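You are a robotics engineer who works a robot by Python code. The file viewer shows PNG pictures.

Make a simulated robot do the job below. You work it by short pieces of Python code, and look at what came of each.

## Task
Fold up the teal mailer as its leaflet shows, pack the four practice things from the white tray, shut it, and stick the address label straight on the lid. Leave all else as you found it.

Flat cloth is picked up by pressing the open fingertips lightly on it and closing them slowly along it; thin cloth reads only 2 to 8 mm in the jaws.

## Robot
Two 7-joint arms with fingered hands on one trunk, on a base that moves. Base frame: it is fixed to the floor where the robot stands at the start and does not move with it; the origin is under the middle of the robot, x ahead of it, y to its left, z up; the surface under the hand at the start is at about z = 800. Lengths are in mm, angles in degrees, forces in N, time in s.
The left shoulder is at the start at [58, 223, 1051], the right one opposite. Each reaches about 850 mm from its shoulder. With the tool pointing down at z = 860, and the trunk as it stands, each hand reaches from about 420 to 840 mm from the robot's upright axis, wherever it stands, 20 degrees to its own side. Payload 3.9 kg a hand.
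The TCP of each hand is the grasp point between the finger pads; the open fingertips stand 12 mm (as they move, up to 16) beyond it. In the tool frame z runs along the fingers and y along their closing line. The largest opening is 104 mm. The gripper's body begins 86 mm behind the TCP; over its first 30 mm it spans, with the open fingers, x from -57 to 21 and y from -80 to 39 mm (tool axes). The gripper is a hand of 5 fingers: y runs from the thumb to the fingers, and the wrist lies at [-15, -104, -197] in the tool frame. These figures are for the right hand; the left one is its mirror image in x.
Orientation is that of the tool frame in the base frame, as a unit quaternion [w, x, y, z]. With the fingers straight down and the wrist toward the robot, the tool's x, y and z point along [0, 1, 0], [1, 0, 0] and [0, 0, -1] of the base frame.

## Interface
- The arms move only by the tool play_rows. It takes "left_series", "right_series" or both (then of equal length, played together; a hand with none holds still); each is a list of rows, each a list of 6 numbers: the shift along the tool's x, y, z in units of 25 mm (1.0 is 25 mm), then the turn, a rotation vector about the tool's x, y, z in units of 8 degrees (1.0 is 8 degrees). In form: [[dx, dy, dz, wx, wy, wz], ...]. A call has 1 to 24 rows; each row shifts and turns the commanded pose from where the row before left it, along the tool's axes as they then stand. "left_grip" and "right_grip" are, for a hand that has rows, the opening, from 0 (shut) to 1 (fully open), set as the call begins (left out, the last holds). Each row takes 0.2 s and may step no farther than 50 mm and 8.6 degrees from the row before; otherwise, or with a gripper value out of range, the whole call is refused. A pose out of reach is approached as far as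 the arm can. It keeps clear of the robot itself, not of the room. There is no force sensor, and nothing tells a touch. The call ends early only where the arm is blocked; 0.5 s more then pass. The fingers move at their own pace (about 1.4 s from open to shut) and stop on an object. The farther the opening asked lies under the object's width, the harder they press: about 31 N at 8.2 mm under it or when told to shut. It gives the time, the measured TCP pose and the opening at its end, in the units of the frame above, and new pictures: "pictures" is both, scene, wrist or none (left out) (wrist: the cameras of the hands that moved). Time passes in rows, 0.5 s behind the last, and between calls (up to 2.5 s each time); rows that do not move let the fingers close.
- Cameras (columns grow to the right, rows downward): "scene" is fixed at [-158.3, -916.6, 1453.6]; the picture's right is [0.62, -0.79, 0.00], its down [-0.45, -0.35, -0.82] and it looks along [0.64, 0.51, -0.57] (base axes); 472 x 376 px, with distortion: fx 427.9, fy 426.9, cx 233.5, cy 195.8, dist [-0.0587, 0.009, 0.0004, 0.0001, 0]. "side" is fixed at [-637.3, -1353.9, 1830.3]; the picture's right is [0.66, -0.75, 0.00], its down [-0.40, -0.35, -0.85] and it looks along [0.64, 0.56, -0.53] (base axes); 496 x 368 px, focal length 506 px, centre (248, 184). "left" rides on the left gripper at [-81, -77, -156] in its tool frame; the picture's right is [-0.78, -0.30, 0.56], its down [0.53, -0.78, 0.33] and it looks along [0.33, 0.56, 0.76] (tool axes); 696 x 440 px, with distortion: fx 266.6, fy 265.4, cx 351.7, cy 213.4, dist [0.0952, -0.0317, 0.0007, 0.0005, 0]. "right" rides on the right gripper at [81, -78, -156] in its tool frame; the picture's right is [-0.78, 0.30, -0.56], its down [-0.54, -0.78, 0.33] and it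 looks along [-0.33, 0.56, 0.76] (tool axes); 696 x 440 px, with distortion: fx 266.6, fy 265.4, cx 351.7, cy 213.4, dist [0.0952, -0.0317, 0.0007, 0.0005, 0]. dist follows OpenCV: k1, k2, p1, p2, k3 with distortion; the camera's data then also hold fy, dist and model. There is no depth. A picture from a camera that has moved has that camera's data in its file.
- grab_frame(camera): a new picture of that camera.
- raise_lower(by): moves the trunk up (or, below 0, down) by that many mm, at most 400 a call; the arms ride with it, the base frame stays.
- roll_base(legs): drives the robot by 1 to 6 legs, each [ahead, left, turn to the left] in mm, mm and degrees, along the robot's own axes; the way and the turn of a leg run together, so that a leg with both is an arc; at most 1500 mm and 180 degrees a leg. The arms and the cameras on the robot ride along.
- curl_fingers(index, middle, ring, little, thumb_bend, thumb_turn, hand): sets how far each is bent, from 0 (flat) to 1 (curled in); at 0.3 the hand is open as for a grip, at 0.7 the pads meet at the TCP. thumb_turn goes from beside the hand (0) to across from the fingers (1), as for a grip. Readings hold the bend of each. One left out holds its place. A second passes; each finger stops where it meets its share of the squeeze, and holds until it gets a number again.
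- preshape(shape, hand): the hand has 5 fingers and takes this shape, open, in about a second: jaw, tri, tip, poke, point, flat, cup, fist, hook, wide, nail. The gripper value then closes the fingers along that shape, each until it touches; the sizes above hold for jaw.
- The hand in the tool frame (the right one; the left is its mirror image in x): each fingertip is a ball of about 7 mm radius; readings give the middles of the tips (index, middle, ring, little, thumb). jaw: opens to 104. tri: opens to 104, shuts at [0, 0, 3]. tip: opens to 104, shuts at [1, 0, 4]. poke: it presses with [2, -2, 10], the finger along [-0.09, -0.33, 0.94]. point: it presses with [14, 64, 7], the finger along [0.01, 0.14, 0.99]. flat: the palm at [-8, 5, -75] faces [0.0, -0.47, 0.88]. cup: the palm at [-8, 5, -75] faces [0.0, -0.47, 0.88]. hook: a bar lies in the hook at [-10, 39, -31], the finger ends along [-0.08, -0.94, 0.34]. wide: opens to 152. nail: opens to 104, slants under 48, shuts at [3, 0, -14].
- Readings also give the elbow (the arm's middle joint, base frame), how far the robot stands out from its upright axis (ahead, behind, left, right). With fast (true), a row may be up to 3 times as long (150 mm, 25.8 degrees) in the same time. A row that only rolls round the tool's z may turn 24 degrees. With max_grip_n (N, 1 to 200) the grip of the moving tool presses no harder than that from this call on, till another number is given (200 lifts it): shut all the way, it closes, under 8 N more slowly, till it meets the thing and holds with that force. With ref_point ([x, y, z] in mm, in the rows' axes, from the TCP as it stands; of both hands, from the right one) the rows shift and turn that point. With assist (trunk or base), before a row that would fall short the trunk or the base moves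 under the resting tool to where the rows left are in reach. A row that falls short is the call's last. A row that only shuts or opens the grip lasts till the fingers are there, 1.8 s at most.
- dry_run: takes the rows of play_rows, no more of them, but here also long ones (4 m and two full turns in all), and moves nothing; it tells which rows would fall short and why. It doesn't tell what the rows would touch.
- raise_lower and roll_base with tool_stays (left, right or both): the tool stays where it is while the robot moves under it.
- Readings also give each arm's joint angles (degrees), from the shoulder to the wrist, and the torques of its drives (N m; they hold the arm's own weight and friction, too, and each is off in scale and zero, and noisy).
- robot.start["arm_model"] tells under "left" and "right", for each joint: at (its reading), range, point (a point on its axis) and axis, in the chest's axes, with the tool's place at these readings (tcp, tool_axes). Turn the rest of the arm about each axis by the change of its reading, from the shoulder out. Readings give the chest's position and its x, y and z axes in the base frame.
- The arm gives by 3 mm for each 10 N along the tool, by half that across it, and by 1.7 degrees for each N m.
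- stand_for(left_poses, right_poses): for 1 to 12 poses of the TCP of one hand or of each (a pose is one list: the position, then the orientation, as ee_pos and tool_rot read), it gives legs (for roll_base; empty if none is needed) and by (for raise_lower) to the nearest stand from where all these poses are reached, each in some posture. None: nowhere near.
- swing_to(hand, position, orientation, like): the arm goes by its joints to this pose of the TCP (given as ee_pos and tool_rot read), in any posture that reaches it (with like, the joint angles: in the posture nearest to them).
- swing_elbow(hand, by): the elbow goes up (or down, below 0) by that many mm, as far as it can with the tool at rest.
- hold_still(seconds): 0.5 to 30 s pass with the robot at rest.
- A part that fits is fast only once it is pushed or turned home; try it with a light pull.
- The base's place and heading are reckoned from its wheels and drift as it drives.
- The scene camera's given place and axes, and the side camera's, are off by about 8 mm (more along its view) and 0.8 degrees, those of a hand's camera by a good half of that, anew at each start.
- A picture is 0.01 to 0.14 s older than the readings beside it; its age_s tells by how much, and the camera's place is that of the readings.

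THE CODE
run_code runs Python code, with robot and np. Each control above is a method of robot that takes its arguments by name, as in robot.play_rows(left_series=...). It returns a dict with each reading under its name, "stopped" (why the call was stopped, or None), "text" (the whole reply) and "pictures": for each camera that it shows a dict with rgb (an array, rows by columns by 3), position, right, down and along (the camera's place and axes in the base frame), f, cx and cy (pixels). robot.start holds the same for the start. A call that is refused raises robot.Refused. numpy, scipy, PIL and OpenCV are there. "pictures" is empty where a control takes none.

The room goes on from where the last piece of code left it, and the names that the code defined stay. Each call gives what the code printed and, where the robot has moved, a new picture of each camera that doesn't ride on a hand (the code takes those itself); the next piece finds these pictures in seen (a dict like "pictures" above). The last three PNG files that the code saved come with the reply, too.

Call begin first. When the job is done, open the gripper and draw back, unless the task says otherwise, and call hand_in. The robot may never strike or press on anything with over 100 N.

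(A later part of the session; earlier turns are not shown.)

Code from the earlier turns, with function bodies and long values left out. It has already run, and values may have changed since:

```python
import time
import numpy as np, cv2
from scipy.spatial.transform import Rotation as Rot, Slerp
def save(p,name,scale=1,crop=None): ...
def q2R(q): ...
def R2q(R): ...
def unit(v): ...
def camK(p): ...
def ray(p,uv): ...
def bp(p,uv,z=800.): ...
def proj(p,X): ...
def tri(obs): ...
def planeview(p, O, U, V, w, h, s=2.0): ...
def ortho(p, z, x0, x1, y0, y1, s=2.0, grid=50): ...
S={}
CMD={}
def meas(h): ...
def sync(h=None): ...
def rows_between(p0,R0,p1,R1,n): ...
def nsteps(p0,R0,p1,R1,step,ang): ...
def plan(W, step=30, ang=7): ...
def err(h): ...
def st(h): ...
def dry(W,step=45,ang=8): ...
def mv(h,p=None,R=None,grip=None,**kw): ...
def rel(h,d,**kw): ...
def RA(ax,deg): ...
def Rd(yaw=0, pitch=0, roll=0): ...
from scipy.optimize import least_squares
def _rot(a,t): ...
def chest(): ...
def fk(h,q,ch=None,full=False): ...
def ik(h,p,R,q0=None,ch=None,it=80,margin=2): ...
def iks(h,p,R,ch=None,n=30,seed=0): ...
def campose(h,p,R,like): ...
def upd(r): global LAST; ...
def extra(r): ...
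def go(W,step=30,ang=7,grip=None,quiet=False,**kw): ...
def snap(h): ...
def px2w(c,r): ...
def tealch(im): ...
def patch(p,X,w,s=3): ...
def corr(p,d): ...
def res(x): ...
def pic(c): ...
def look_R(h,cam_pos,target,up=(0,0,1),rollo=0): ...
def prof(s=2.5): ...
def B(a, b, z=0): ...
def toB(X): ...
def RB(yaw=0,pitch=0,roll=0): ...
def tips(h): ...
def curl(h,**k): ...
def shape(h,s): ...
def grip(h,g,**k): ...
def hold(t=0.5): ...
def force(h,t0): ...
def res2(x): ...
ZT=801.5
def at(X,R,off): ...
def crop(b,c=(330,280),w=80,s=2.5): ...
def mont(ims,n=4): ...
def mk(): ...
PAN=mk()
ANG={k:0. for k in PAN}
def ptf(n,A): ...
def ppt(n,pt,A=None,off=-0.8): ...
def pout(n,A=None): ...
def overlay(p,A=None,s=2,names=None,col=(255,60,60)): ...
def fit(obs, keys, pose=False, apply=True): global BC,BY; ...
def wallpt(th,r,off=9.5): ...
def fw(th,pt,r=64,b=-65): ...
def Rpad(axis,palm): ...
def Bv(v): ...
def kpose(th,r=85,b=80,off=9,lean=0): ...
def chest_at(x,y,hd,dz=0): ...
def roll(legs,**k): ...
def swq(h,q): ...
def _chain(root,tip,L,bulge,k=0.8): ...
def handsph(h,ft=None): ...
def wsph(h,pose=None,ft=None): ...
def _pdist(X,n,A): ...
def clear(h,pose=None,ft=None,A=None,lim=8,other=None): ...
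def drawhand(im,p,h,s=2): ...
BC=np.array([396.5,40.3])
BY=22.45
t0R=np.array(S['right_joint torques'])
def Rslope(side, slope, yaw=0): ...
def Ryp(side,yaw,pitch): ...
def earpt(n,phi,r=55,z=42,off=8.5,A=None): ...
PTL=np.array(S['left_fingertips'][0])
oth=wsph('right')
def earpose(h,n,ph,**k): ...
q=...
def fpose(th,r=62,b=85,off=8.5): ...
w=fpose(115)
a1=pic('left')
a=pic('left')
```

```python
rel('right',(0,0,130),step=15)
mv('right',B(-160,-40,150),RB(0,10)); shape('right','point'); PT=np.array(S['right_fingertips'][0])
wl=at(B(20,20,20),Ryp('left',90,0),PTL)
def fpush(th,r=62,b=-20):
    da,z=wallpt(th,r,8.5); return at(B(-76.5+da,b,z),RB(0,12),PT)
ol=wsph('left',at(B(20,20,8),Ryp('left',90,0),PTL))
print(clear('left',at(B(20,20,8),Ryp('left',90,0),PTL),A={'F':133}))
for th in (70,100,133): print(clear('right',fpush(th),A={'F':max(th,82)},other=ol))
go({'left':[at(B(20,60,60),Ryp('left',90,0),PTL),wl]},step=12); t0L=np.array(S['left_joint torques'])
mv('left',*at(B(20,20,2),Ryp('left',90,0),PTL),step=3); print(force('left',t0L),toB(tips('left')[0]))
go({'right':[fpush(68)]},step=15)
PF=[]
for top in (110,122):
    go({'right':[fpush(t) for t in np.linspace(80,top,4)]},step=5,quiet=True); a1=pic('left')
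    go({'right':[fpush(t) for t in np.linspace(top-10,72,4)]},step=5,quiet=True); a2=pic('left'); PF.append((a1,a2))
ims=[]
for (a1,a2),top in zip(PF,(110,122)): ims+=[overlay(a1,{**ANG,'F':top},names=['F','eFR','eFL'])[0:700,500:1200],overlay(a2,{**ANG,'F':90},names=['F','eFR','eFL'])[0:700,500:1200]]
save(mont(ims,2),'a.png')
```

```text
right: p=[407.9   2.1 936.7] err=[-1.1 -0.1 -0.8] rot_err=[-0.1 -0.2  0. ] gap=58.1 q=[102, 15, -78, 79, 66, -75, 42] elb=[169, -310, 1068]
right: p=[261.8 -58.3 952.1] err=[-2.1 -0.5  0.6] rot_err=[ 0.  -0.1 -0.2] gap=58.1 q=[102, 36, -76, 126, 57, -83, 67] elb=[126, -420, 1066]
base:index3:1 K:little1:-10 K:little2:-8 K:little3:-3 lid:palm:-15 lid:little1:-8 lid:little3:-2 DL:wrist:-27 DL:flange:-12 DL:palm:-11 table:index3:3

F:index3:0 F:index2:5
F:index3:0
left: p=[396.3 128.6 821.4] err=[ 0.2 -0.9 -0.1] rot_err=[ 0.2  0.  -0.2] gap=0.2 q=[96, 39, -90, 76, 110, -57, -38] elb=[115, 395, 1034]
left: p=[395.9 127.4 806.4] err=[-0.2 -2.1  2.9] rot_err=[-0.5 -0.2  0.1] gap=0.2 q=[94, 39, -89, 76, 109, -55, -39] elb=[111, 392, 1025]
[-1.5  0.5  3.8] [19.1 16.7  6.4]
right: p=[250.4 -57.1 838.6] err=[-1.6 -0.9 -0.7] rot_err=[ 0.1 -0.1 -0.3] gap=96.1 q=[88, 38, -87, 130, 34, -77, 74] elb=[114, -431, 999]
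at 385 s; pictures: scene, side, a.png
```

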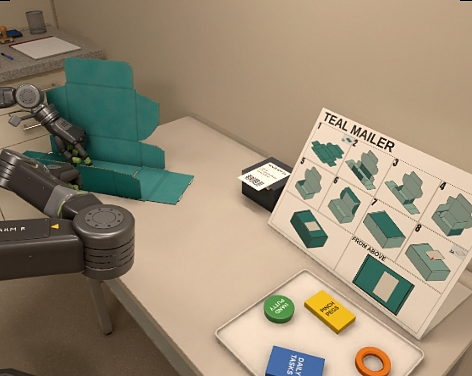

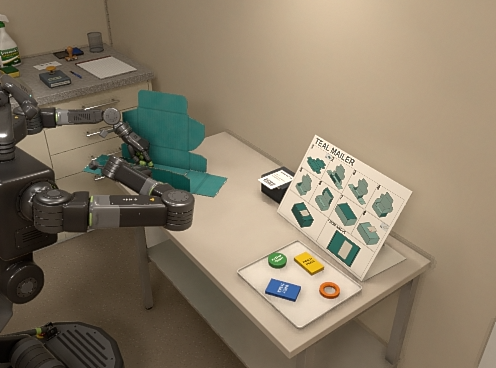

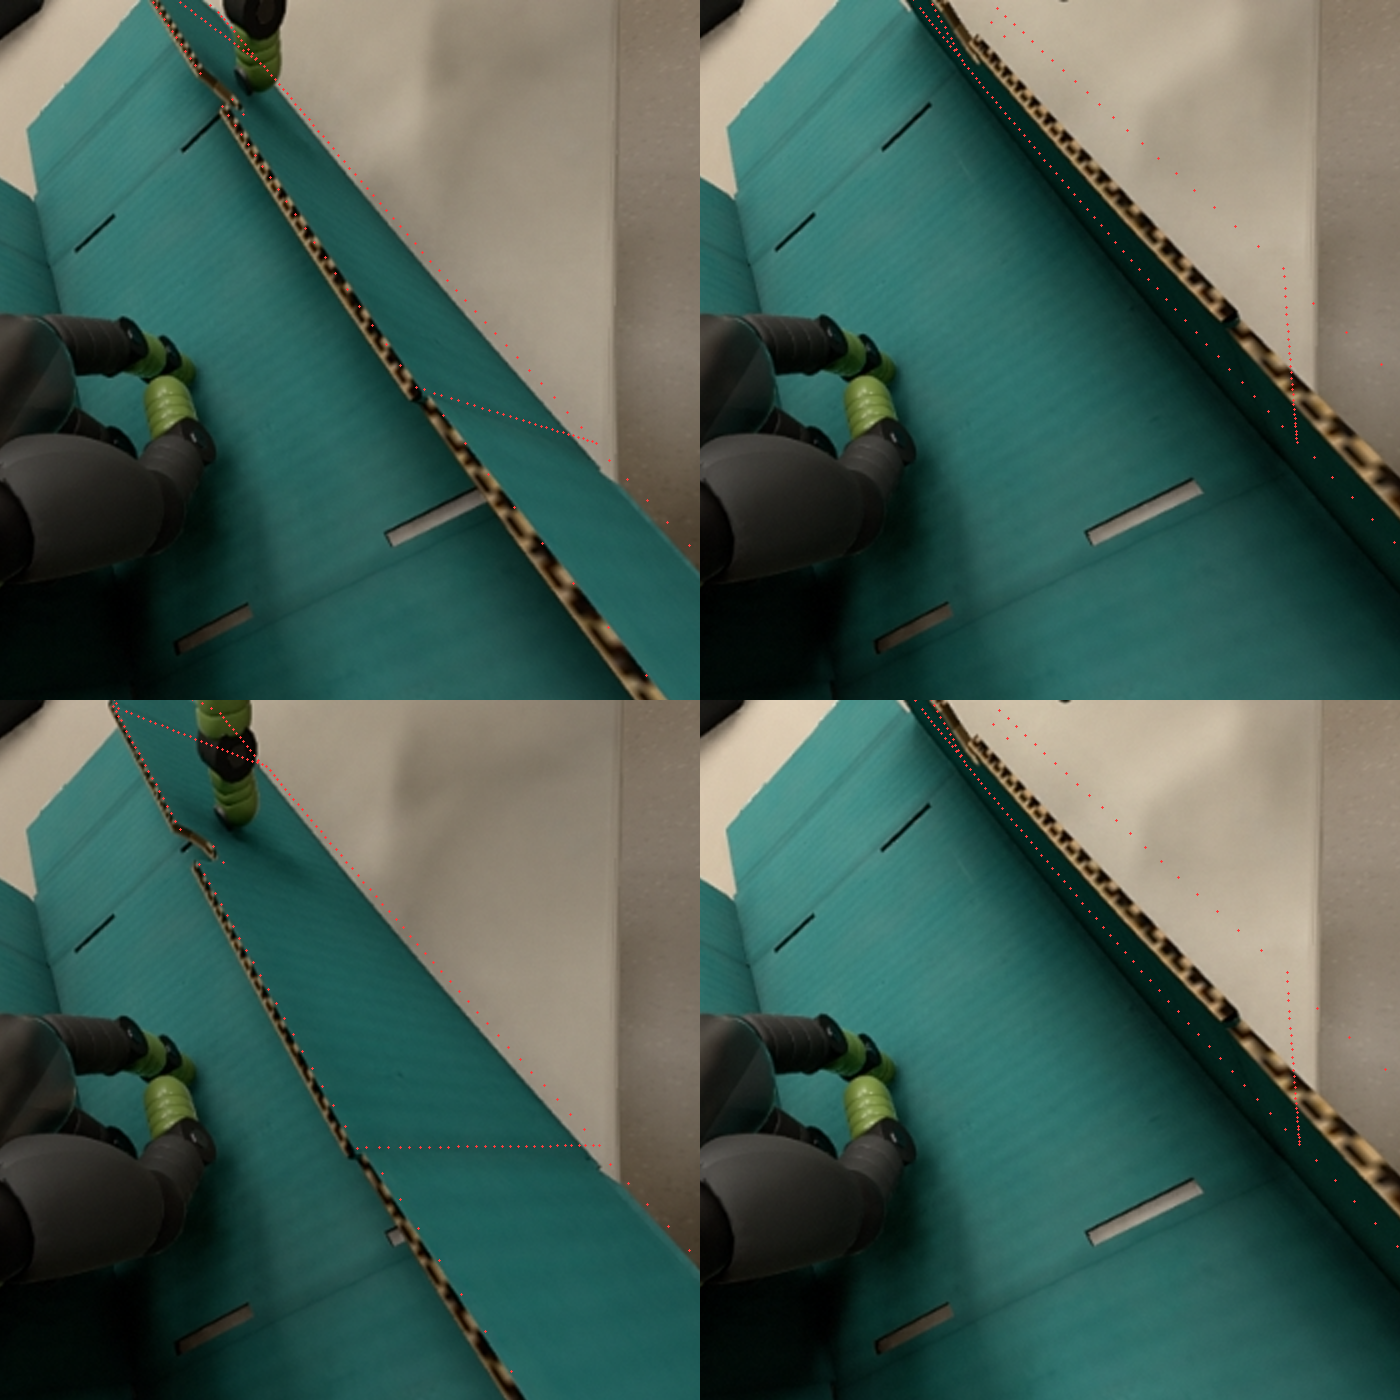

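```python
go({'left':[at(B(20,20,18),Ryp('left',90,0),PTL),at(B(-8,40,40),Ryp('left',90,0),PTL),at(B(-15,130,130),Ryp('left',85,5),PTL)]},step=8)
mv('right',*at(B(-130,-30,130),RB(0,12),PT),step=15)
mv('right',B(-90,-60,190),RB(15,-5))
ANG['F']=94
a=pic('left'); b=pic('right'); save(overlay(a),'l.png'); save(overlay(b),'r.png')
```

```text
left: p=[315.5 215.1 926.7] err=[-0.9 -1.3  0.7] rot_err=[-0.1 -0.2  0.2] gap=95.9 q=[104, 63, -84, 98, 113, -62, -31] elb=[14, 482, 1061]
right: p=[234.  -74.4 916. ] err=[-1.1 -0.4  0.2] rot_err=[ 0.1  0.1 -0. ] gap=96.0 q=[97, 41, -79, 135, 49, -82, 72] elb=[110, -444, 1044]
right: p=[334.2 -49.2 991.4] err=[-2.   0.3 -0.1] rot_err=[ 0.1 -0.1  0.3] gap=96.0 q=[108, 26, -74, 92, 82, -81, 29] elb=[148, -370, 1098]
at 394 s; pictures: scene, side, l.png, r.png
```

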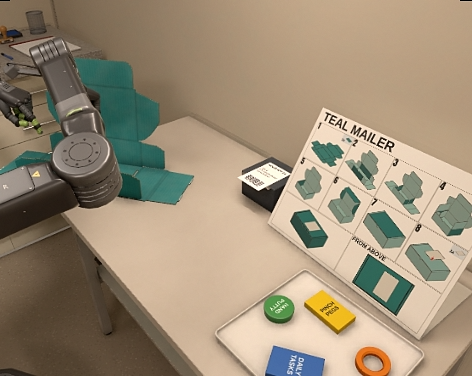

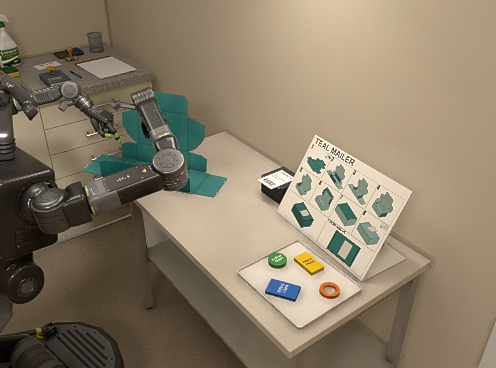

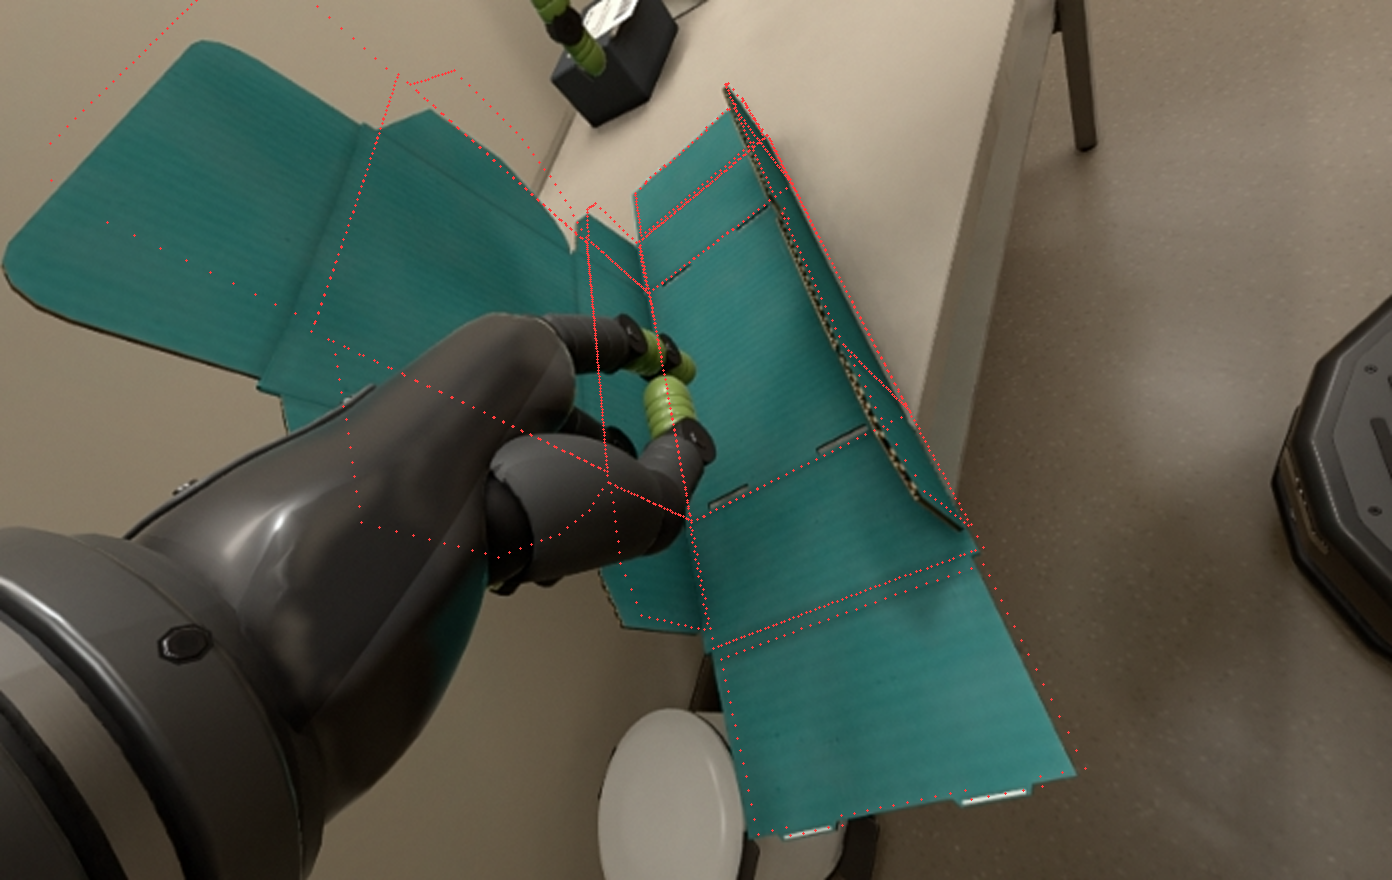

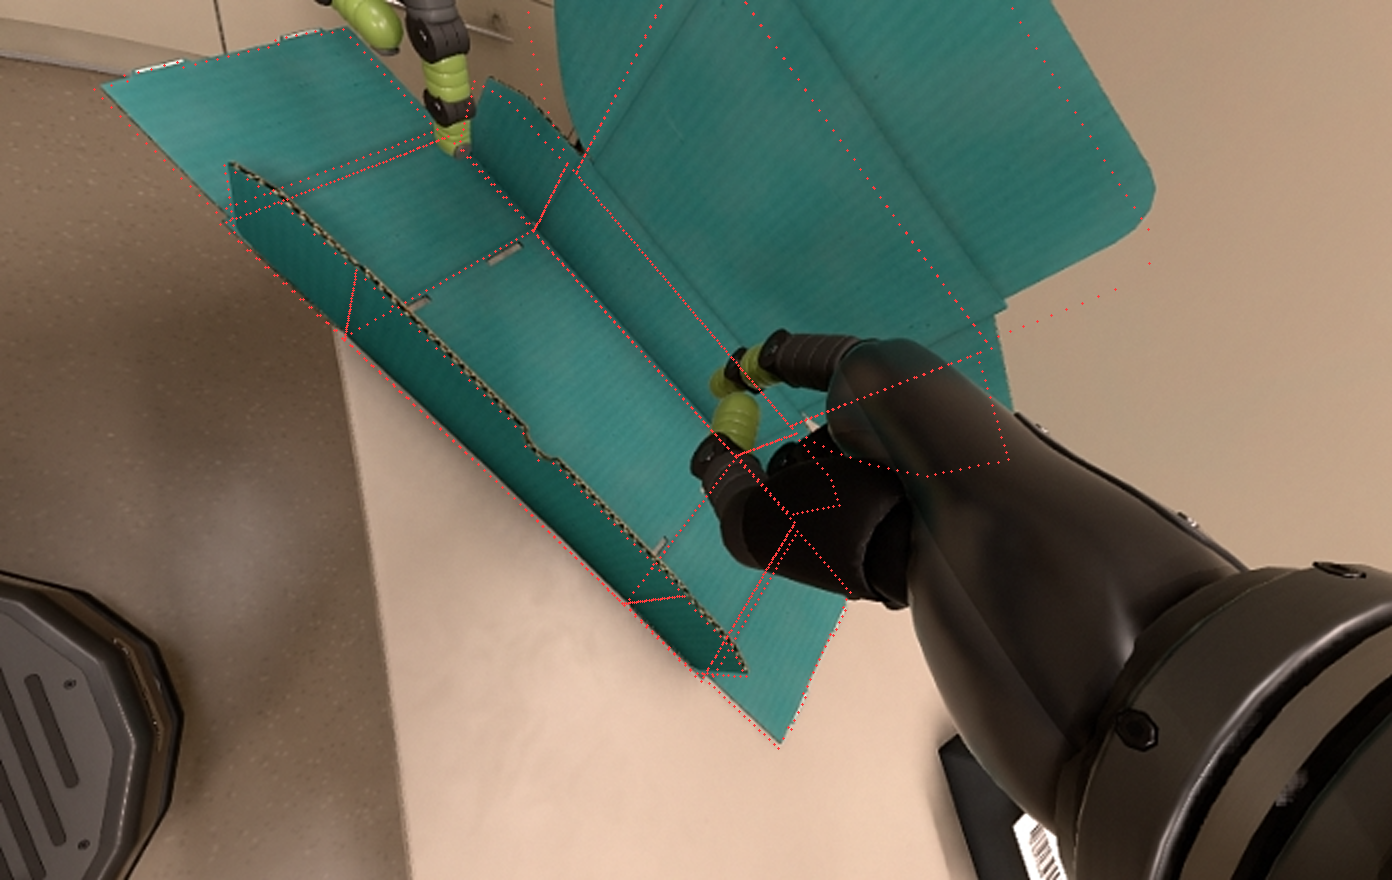

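```python
lib6=r'''
def _free_edges():
    E={}
    for n,(par,h,d,poly) in PAN.items():
        hs=[(h,d)] if par else []
        hs+=[(v[1],v[2]) for v in PAN.values() if v[0]==n]
        P=np.array(poly,float); c=P.mean(0); L=[]
        for i in range(len(P)):
            p,q=P[i],P[(i+1)%len(P)]; l=np.linalg.norm(q-p)
            if l<8: continue
            hinge=any(abs((p-h_)@np.array(d_))<0.6 and abs((q-h_)@np.array(d_))<0.6 for h_,d_ in hs)
            t=(q-p)/l; nn=np.array([t[1],-t[0]]); nn*=np.sign(nn@((p+q)/2-c))
            for s in np.arange(4,l-3,6 if not hinge else 10): L.append(np.r_[p+t*s,t,nn,hinge])
        E[n]=np.array(L).reshape(-1,7)
    return E
EDG=_free_edges()
def _inside(P,poly):
    a=np.array(poly,float); b=np.roll(a,-1,0); d=b-a
    cr=((a[:,1]>P[:,1:])!=(b[:,1]>P[:,1:]))&(P[:,:1]<d[:,0]*(P[:,1:]-a[:,1])/np.where(d[:,1]==0,1e-9,d[:,1])+a[:,0])
    return cr.sum(1)%2==1
def Bm(Y): return np.array([BC[0],BC[1],ZT])+Y@RA([0,0,1],BY).T
def afit(pics,keys,pose=True,rng=(12,8,5,3,3),hands=None,skip=()):
    global BC,BY
    from scipy.ndimage import map_coordinates,gaussian_filter
    F=[]
    for p in pics:
        f=gaussian_filter(p['rgb'].astype(np.float32),(0.6,0.6,0)); te=(f[...,1]+f[...,2]-2*f[...,0])/(f.sum(2)+25); F.append((te,np.log(f.sum(2)+25)))
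    sph=np.vstack([wsph(h)[0] for h in ('left','right')]) if hands is None else hands
    x0=np.r_[[ANG[k] for k in keys],list(BC)+[BY] if pose else []]; x=x0.copy()
    def setx(x):
        global BC,BY
        ANG.update(zip(keys,map(float,x)))
        if pose: BC=x[-3:-1].copy(); BY=float(x[-1])
    for w in rng:
        setx(x); T={n:ptf(n,ANG) for n in PAN}; M=[]
        for p,(te,li) in zip(pics,F):
            cw=np.array(p['position']); c=toB(cw)
            for n,E in EDG.items():
                if not len(E) or n in skip: continue
                E=E[E[:,6]==0]
                if not len(E): continue
                R,t=T[n]; off=0 if ((c-t)@R)[2]>-0.8 else -1.6
                Y=np.c_[E[:,:2],np.full(len(E),off)]; X=Y@R.T+t; ok=np.ones(len(X),bool)
                for m,(R2,t2) in T.items():
                    if m==n: continue
                    c2=(c-t2)@R2; X2=(X-t2)@R2; den=X2[:,2]-c2[2]; s=(-0.8-c2[2])/np.where(abs(den)<1e-6,1e-6,den)
                    ok&=~((s>0)&(s<0.985)&_inside((c2+(X2-c2)*s[:,None])[:,:2],PAN[m][3]))
                Xw=Bm(X); v=Xw-cw; D=np.linalg.norm(v,axis=1); v/=D[:,None]; rel_=sph[:,:3]-cw; al=v@rel_.T
                ok&=~((al>10)&(al<D[:,None])&((rel_**2).sum(1)-al**2<(sph[:,3]+5)**2)).any(1)
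                u=proj(p,Xw); ut=proj(p,Bm((Y+np.c_[E[:,2:4],np.zeros(len(E))])@R.T+t))-u; un=proj(p,Bm((Y+np.c_[E[:,4:6],np.zeros(len(E))])@R.T+t))-u
                ok&=(u[:,0]>4)&(u[:,0]<te.shape[1]-5)&(u[:,1]>4)&(u[:,1]<te.shape[0]-5)
                if not ok.any(): continue
                u,ut,un,Y=u[ok],ut[ok],un[ok],Y[ok]; N=np.c_[ut[:,1],-ut[:,0]]; N/=np.linalg.norm(N,axis=1)[:,None]+1e-9; N*=np.sign((N*un).sum(1))[:,None]
                ss=np.arange(-w-1.5,w+1.51,0.5); G=u[:,None]+ss[None,:,None]*N[:,None]
                t_=map_coordinates(te,[G[...,1],G[...,0]],order=1,mode='nearest'); l_=map_coordinates(li,[G[...,1],G[...,0]],order=1,mode='nearest')
                sc=(np.maximum(t_[:,:-6]-t_[:,6:],0)*0.5+np.maximum(t_[:,2:-4]-t_[:,4:-2],0)+0.2*abs(l_[:,2:-4]-l_[:,4:-2]))*(t_[:,:-6]>0.16)
                sc=sc*np.exp(-(ss[3:-3]/(1.5*w))**2); k=sc.argmax(1); g=sc.max(1)>0.07
                if g.any(): M.append((p,n,Y[g],(u+ss[3:-3][k][:,None]*N)[g],N[g]))
        def f(x):
            setx(x); o=[]
            for p,n,Y,u,N in M:
                R,t=ptf(n,ANG); o.append(((proj(p,Bm(Y@R.T+t))-u)*N).sum(1))
            return np.concatenate(o+[(x-x0)*0.03])
        s=least_squares(f,x,loss='cauchy',f_scale=max(0.8,w/4),diff_step=1e-4,max_nfev=15); x=s.x
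    r=f(x); cnt={}
    for p,n,Y,u,N in M: cnt[n]=cnt.get(n,0)+len(Y)
    print({k:round(ANG[k],1) for k in keys},BC,round(BY,2),'med',round(float(np.median(abs(r))),2),'n',len(r))
def check(h,W,ignore=(),A=None,lim=2,other=True,ft=None,step=12,ang=8,show=True):
    # W: list of poses; A: optional list of angle dicts, one for each pose
    o='left' if h=='right' else 'right'; oth=wsph(o) if other else None; bad=[]; cur=CMD[h]; Ap=A[0] if A else {}
    for i,w in enumerate(W):
        w=(np.array(w[0],float),w[1]); n=nsteps(*cur,*w,step,ang); rv=Rot.from_matrix(cur[1].T@w[1]).as_rotvec(); Ai=A[i] if A else {}
        for k in range(1,n+1):
            P=(cur[0]+(w[0]-cur[0])*k/n,cur[1]@Rot.from_rotvec(rv*k/n).as_matrix())
            Ak={m:Ap.get(m,ANG[m])+(Ai[m]-Ap.get(m,ANG[m]))*k/n for m in Ai}
            for c in clear(h,P,ft,Ak,lim,oth).split():
                if c.startswith('hand') and int(c.split(':')[-1])>12: continue
                if not any(c.startswith(g) for g in ignore): bad.append(f'{i}:{c}')
        cur=w; Ap=Ai
    if bad and show: print('CONFLICT',sorted(set(bad),key=lambda s:int(s.split(':')[-1]))[:10])
    return not bad
def sgo(h,W,ignore=(),A=None,lim=2,**k):
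    if not check(h,W,ignore,A,lim): raise RuntimeError('conflict')
    if not go({h:W},**k): raise RuntimeError('stopped')
'''
open('lib6.py','w').write(lib6); exec(lib6)
ANG.update(K=84,lid=-7)
t=time.time(); afit([a,b],['F','K','lid','T','DL','DR']); print(time.time()-t)
save(np.hstack([overlay(a,s=1.3),overlay(b,s=1.3)]),'a.png')
```

```text
{'F': 93.2, 'K': 80.6, 'lid': 0.8, 'T': 2.4, 'DL': -0.2, 'DR': -0.4} [398.8  42.9] 22.42 med 0.49 n 583
5.923445701599121
at 394 s; pictures: a.png
```

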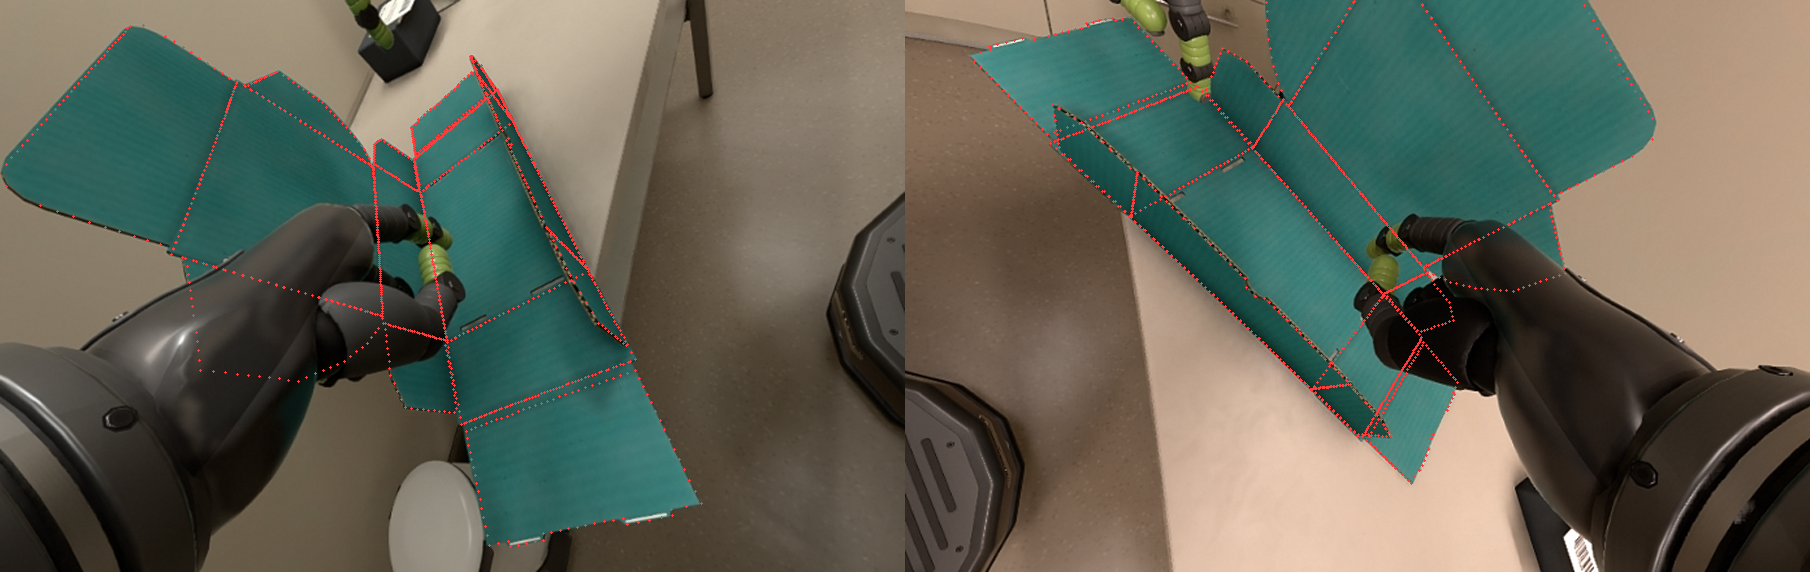

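```python
ANG.update(DL=0.,DR=0.)
sgo('right',[(B(-30,-45,150),RB(0,0))]); shape('right','jaw'); grip('right',0.55)
sgo('right',[(B(-3,-45,120),RB(0,0)),(B(-3,-45,22),RB(0,0))],step=15); t0R=np.array(S['right_joint torques'])
mv('right',B(-3,-45,6),step=3); print(force('right',t0R))
def earfold(h,n,top=130,z=34):
    s=1 if h=='left' else -1
    w0=earpose(h,n,-14,z=z); out=Bv([0,s*45,0]); 
    pre=[(CMD[h][0]+Bv([0,s*70,20]),CMD[h][1]),(w0[0]+out+[0,0,60],w0[1]),(w0[0]+out*0.6,w0[1]),w0]
    sgo(h,pre,step=15,quiet=True)
    ph=list(np.linspace(0,top,10))
    sgo(h,[earpose(h,n,p_,z=z) for p_ in ph],ignore=(n+':index',),A=[{n:p_} for p_ in ph],step=6,ang=4)
    ANG[n]=top; p1=pic(h)
    ph=[top-15,top-30,top-45,75]
    go({h:[earpose(h,n,p_,z=z) for p_ in ph]},step=6,ang=4,quiet=True); ANG[n]=92
    rel(h,Bv([0,s*25,40]),step=10,quiet=True)
    return p1
p1=earfold('left','eKL')
a=pic('left'); b=pic('right'); ANG['K']=85; afit([a,b],['F','K','lid','eKL'])
save(overlay(p1,{**ANG,'eKL':130}),'l0.png'); save(overlay(a),'l.png'); save(overlay(b),'r.png')
```

```text
right: p=[387.1  -9.5 952.2] err=[-1.1  0.7  0.7] rot_err=[-0.1 -0.2  0.2] gap=96.0 q=[105, 18, -79, 85, 68, -76, 45] elb=[163, -327, 1087]
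right: p=[414.2   0.3 822.1] err=[ 1.   0.2 -1.4] rot_err=[-0.1 -0.2  0.2] gap=57.2 q=[94, 16, -86, 80, 58, -64, 47] elb=[166, -316, 1021]
right: p=[413.3   0.  815.2] err=[ 0.1 -0.1  7.7] rot_err=[-0.1 -0.1  0.2] gap=57.3 q=[93, 16, -86, 79, 57, -63, 47] elb=[166, -314, 1015]
[ 0.  -0.5 11.1]
left: p=[354.  182.6 828.4] err=[-0.7 -2.7  2. ] rot_err=[-0.1 -0.2  0.2] gap=95.9 q=[97, 62, -98, 109, 67, -31, 24] elb=[15, 484, 1040]
{'F': 93.3, 'K': 85.6, 'lid': 0.4, 'eKL': 89.4} [398.5  43.8] 22.24 med 0.95 n 283
at 418 s; pictures: scene, side, l0.png, l.png, r.png
```

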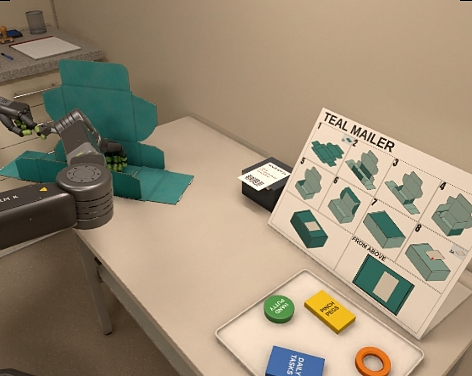

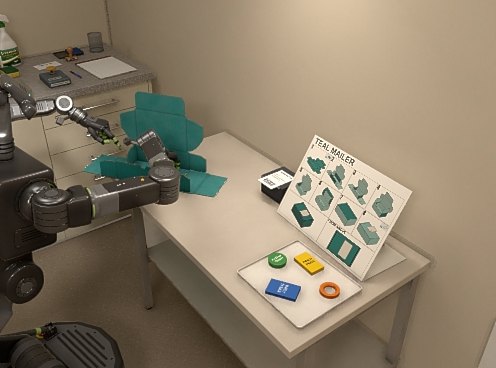

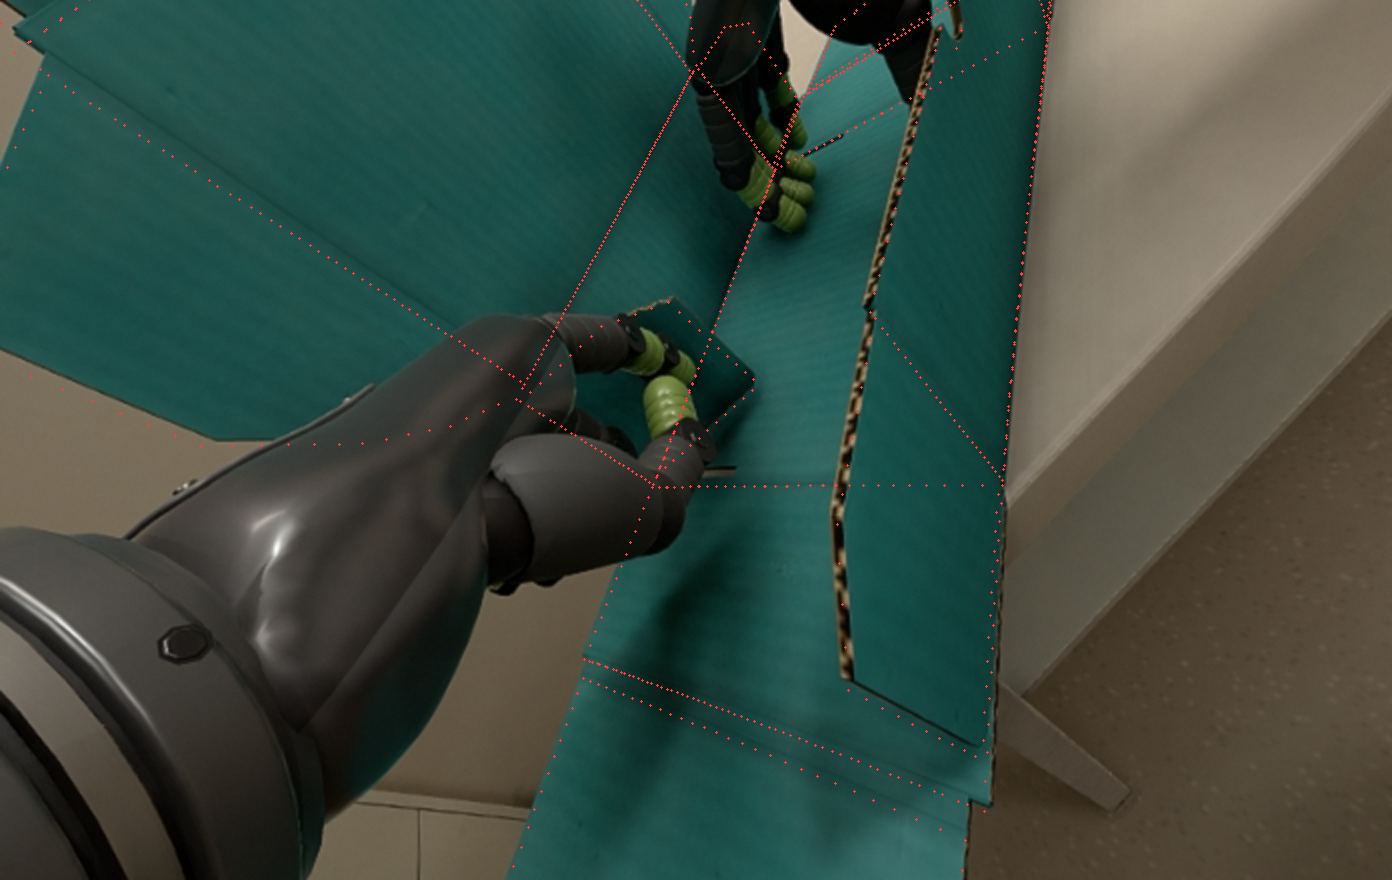

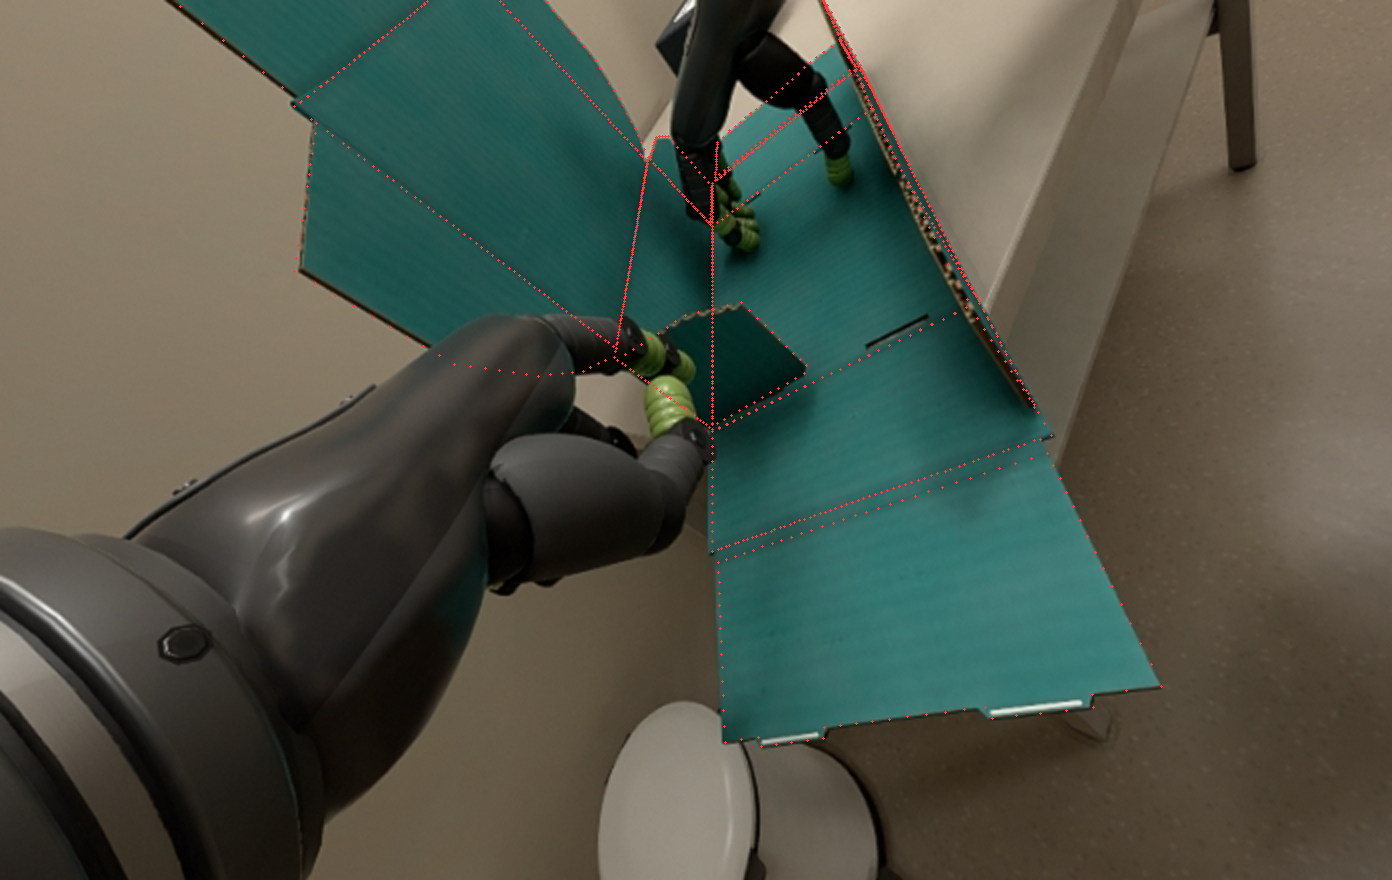

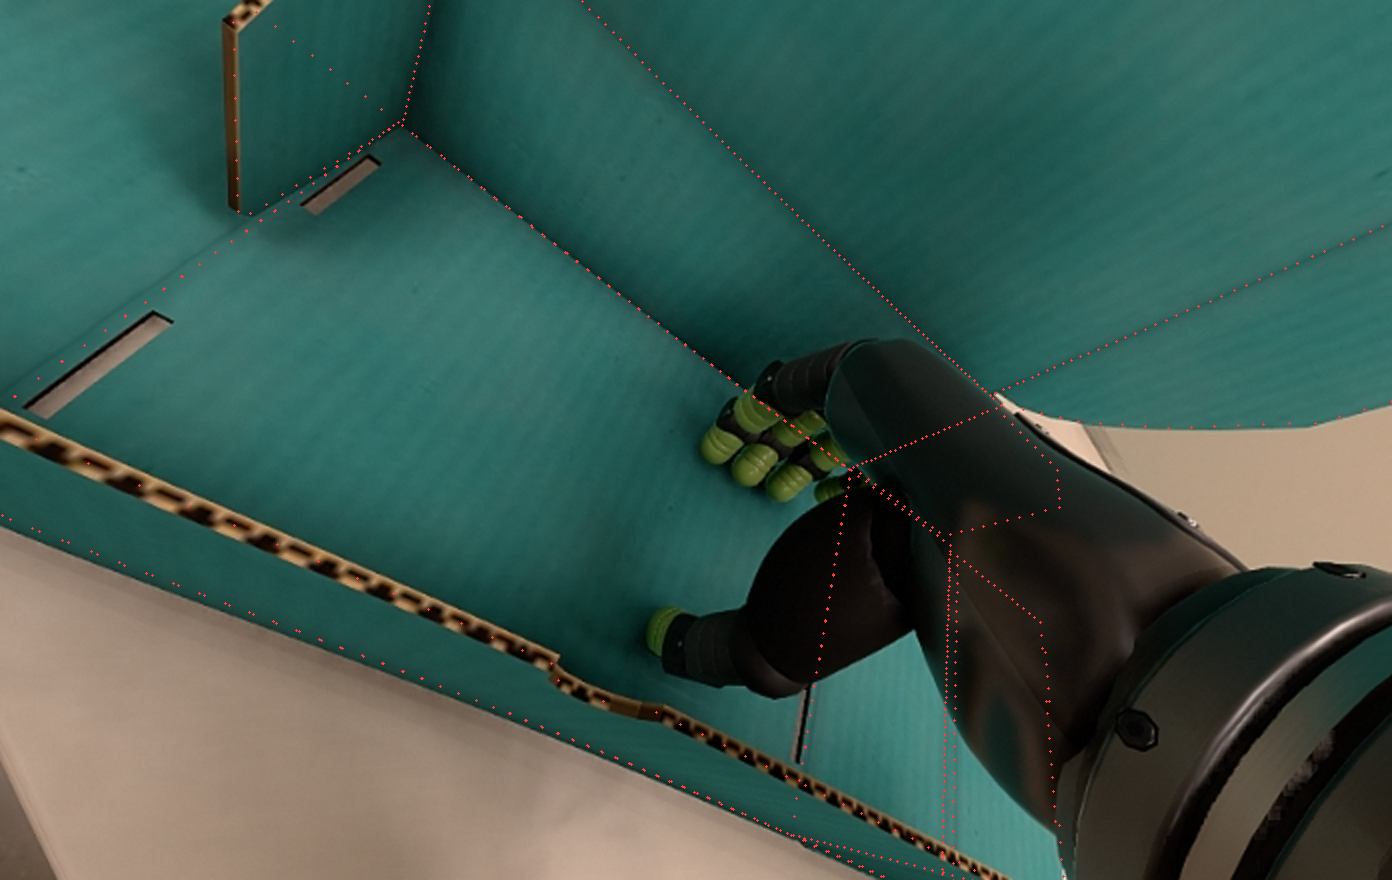

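```python
sgo('left',[(CMD['left'][0]+Bv([-20,30,45]),CMD['left'][1])],quiet=True)
p1=earfold('left','eFL',131)
a=pic('left'); b=pic('right'); afit([a,b],['F','K','lid','eKL','eFL'])
save(overlay(p1,{**ANG,'eFL':131},s=1),'l0.png'); save(overlay(a),'l.png')
```

```text
left: p=[327.5 174.7 821.3] err=[-0.4 -3.1 -0.5] rot_err=[-0.1  0.   0. ] gap=96.1 q=[86, 58, -80, 95, 112, -50, -42] elb=[31, 468, 1010]
{'F': 88.1, 'K': 85.6, 'lid': 0.6, 'eKL': 88.9, 'eFL': 91.1} [399.5  42.6] 22.33 med 0.49 n 258
at 435 s; pictures: scene, side, l0.png, l.png
```

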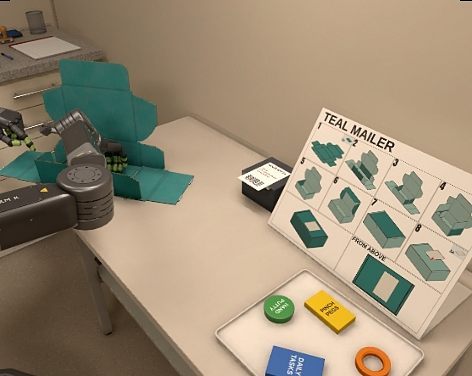

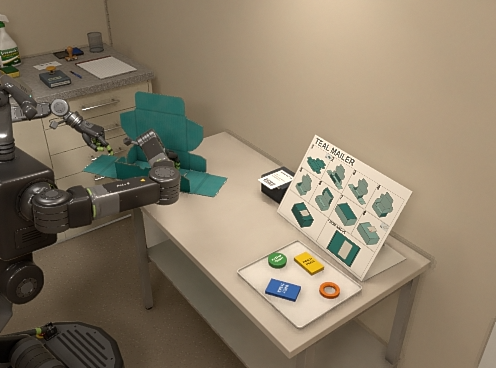

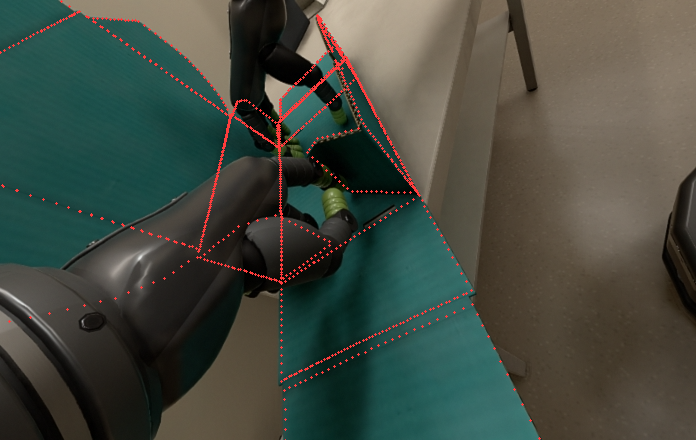

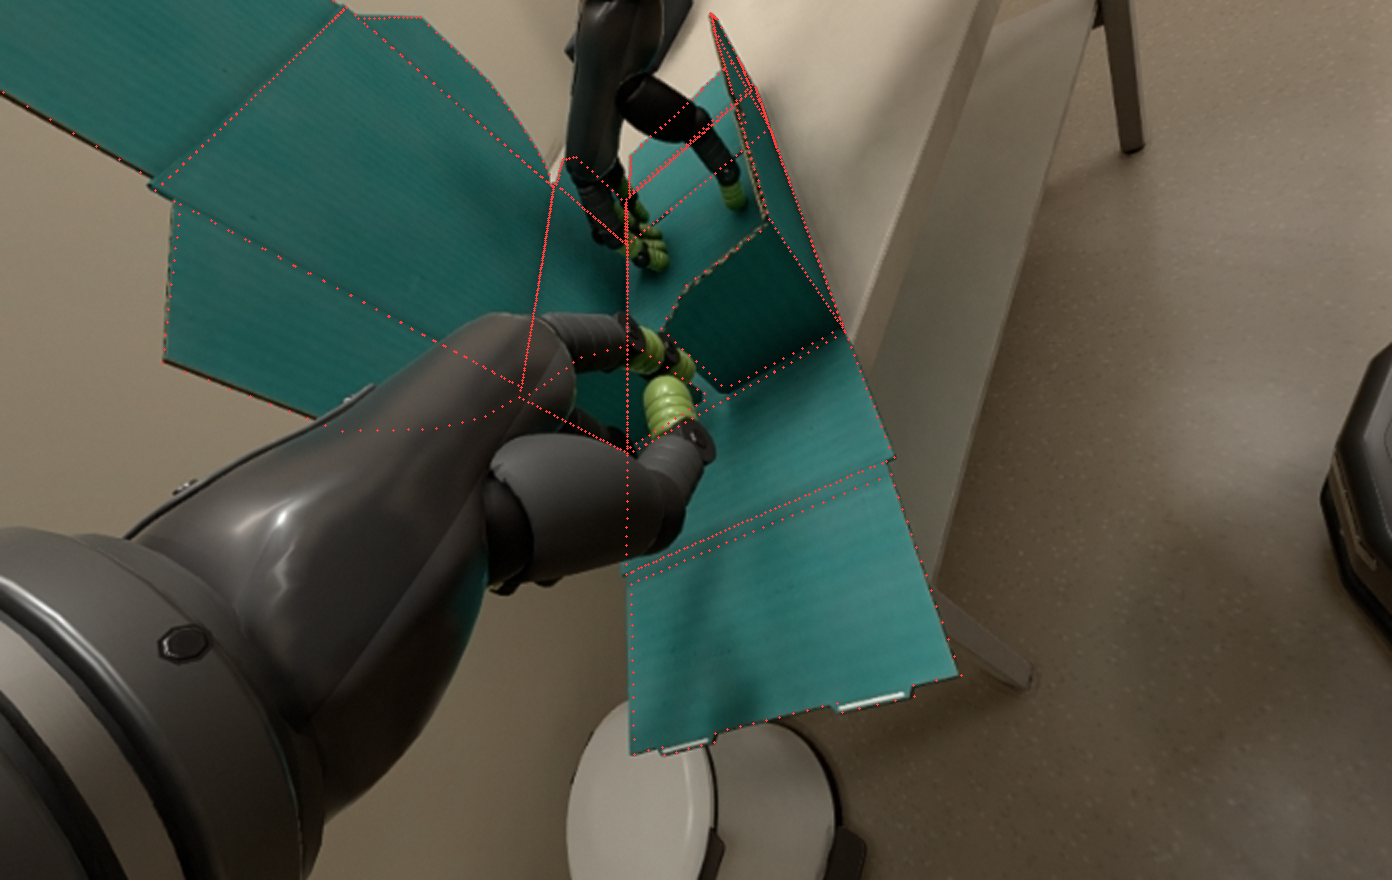

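```python
def goto_base(x,y,hd,**k):
    bx,by,bh=S['robot x, y, heading']
    # turn first, then go straight
    legs=[]
    if abs(hd-bh)>1: legs.append([0,0,hd-bh])
    d=RA([0,0,1],-(hd if legs else bh))@np.array([x-bx,y-by,0]); legs.append([float(d[0]),float(d[1]),0])
    roll(legs,**k)
sgo('left',[(CMD['left'][0]+Bv([0,40,90]),CMD['left'][1]),(np.array([200,220,1020.]),Rd(-30,0))],quiet=True)
sgo('right',[(CMD['right'][0]+[0,0,125],CMD['right'][1]),(np.array([200,-230,1020.]),Rd(30,0))],step=20,quiet=True)
goto_base(-75,-140,20); st('left'); st('right')
shape('left','jaw'); grip('left',0.55); shape('right','point')
a=pic('left'); b=pic('right'); afit([a,b],['F','K','lid','eKL','eFL'])
save(np.hstack([overlay(a,s=1.3),overlay(b,s=1.3)]),'a.png')
```

```text
roll None {} [-78.5, -134.5, 20.2]
left: p=[ 225.2  228.1 1019.1] err=[0. 0. 0.] rot_err=[0. 0. 0.] gap=96.1 q=[116, 72, -72, 125, 97, -81, 27] elb=[-103, 420, 1089]
right: p=[ 376.6 -192.9 1018.9] err=[0. 0. 0.] rot_err=[0. 0. 0.] gap=56.5 q=[110, 67, -64, 127, 94, -84, 33] elb=[284, -549, 1086]
{'F': 87.9, 'K': 85.1, 'lid': 1.2, 'eKL': 90.5, 'eFL': 87.3} [397.   44.8] 22.55 med 0.49 n 473
at 450 s; pictures: scene, side, a.png
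```

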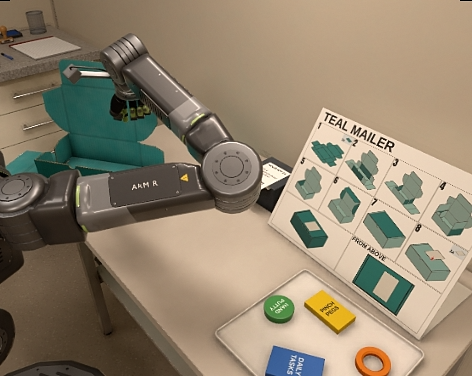

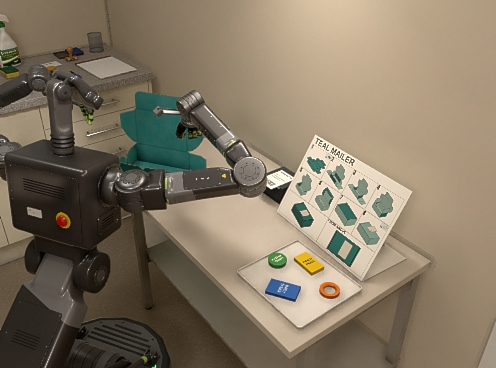

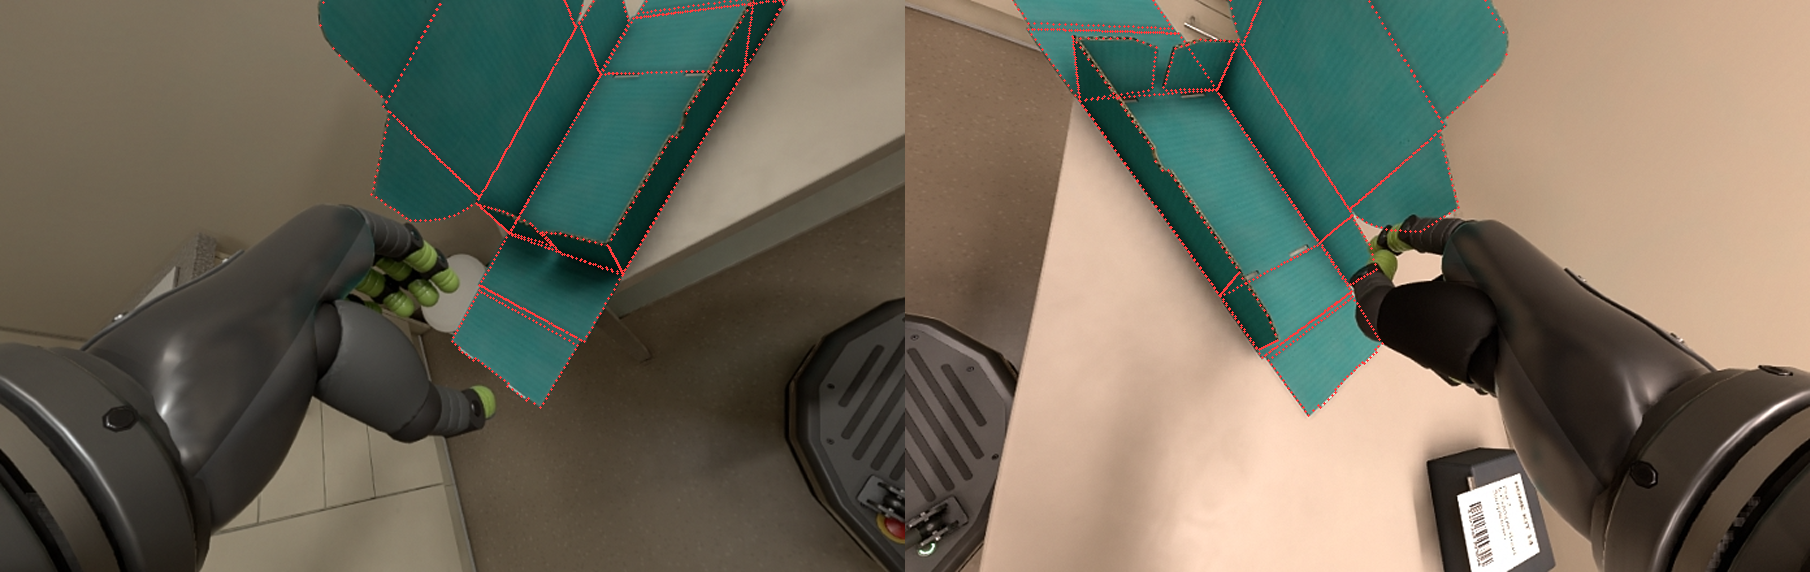

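```python
ANG.update(eKL=89.,eFL=91.)
q=S['right_joint angles']
for n in ('eKR','eFR'):
    for ph in (-14,0,60,130):
        q,e=ik('right',*earpose('right',n,ph,z=34),q); print(n,ph,q.round(),round(e),fk('right',q,None,True)[2][[3,5]].round().tolist())
sgo('left',[(B(-30,35,170),RB(0,0)),(B(-3,35,120),RB(0,0)),(B(-3,35,22),RB(0,0))],step=15); t0L=np.array(S['left_joint torques'])
mv('left',B(-3,35,6),step=3); print(force('left',t0L))
```

```text
eKR -14 [  93.   15.  -69.    4.  120. -101. -107.] 4 [[374.0, -274.0, 1018.0], [674.0, -245.0, 983.0]]
eKR 0 [  92.   16.  -69.    4.  120. -102. -107.] 4 [[375.0, -280.0, 1016.0], [675.0, -256.0, 980.0]]
eKR 60 [  91.   16.  -67.    4.  121. -106.  -99.] 64 [[374.0, -282.0, 1008.0], [673.0, -261.0, 964.0]]
eKR 130 [ 90.  10. -67.   4. 120. -97. -77.] 146 [[368.0, -251.0, 1004.0], [663.0, -201.0, 956.0]]
eFR -14 [  87.   22. -109.    4.  162. -113.  -90.] 198 [[370.0, -319.0, 973.0], [666.0, -330.0, 910.0]]
eFR 0 [  87.   22. -109.    4.  162. -113.  -90.] 188 [[371.0, -319.0, 978.0], [668.0, -331.0, 919.0]]
eFR 60 [  90.   17.  -84.    4.  135. -113.  -95.] 125 [[373.0, -286.0, 1001.0], [672.0, -269.0, 955.0]]
eFR 130 [  90.    7.  -39.    4.   88. -113.  -95.] 112 [[366.0, -239.0, 1011.0], [658.0, -173.0, 962.0]]
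left: p=[380.5  77.3 825. ] err=[-0.3  1.3  1.5] rot_err=[ 0.  -0.2  0.2] gap=57.6 q=[101, 27, -97, 113, 51, -84, 93] elb=[136, 320, 1056]
left: p=[380.6  78.  815.4] err=[-0.2  2.   7.9] rot_err=[-0.3 -0.2  0. ] gap=57.5 q=[100, 26, -98, 113, 50, -84, 94] elb=[137, 317, 1049]
[-0.7 -0.9 12.9]
at 459 s; pictures: scene, side
```

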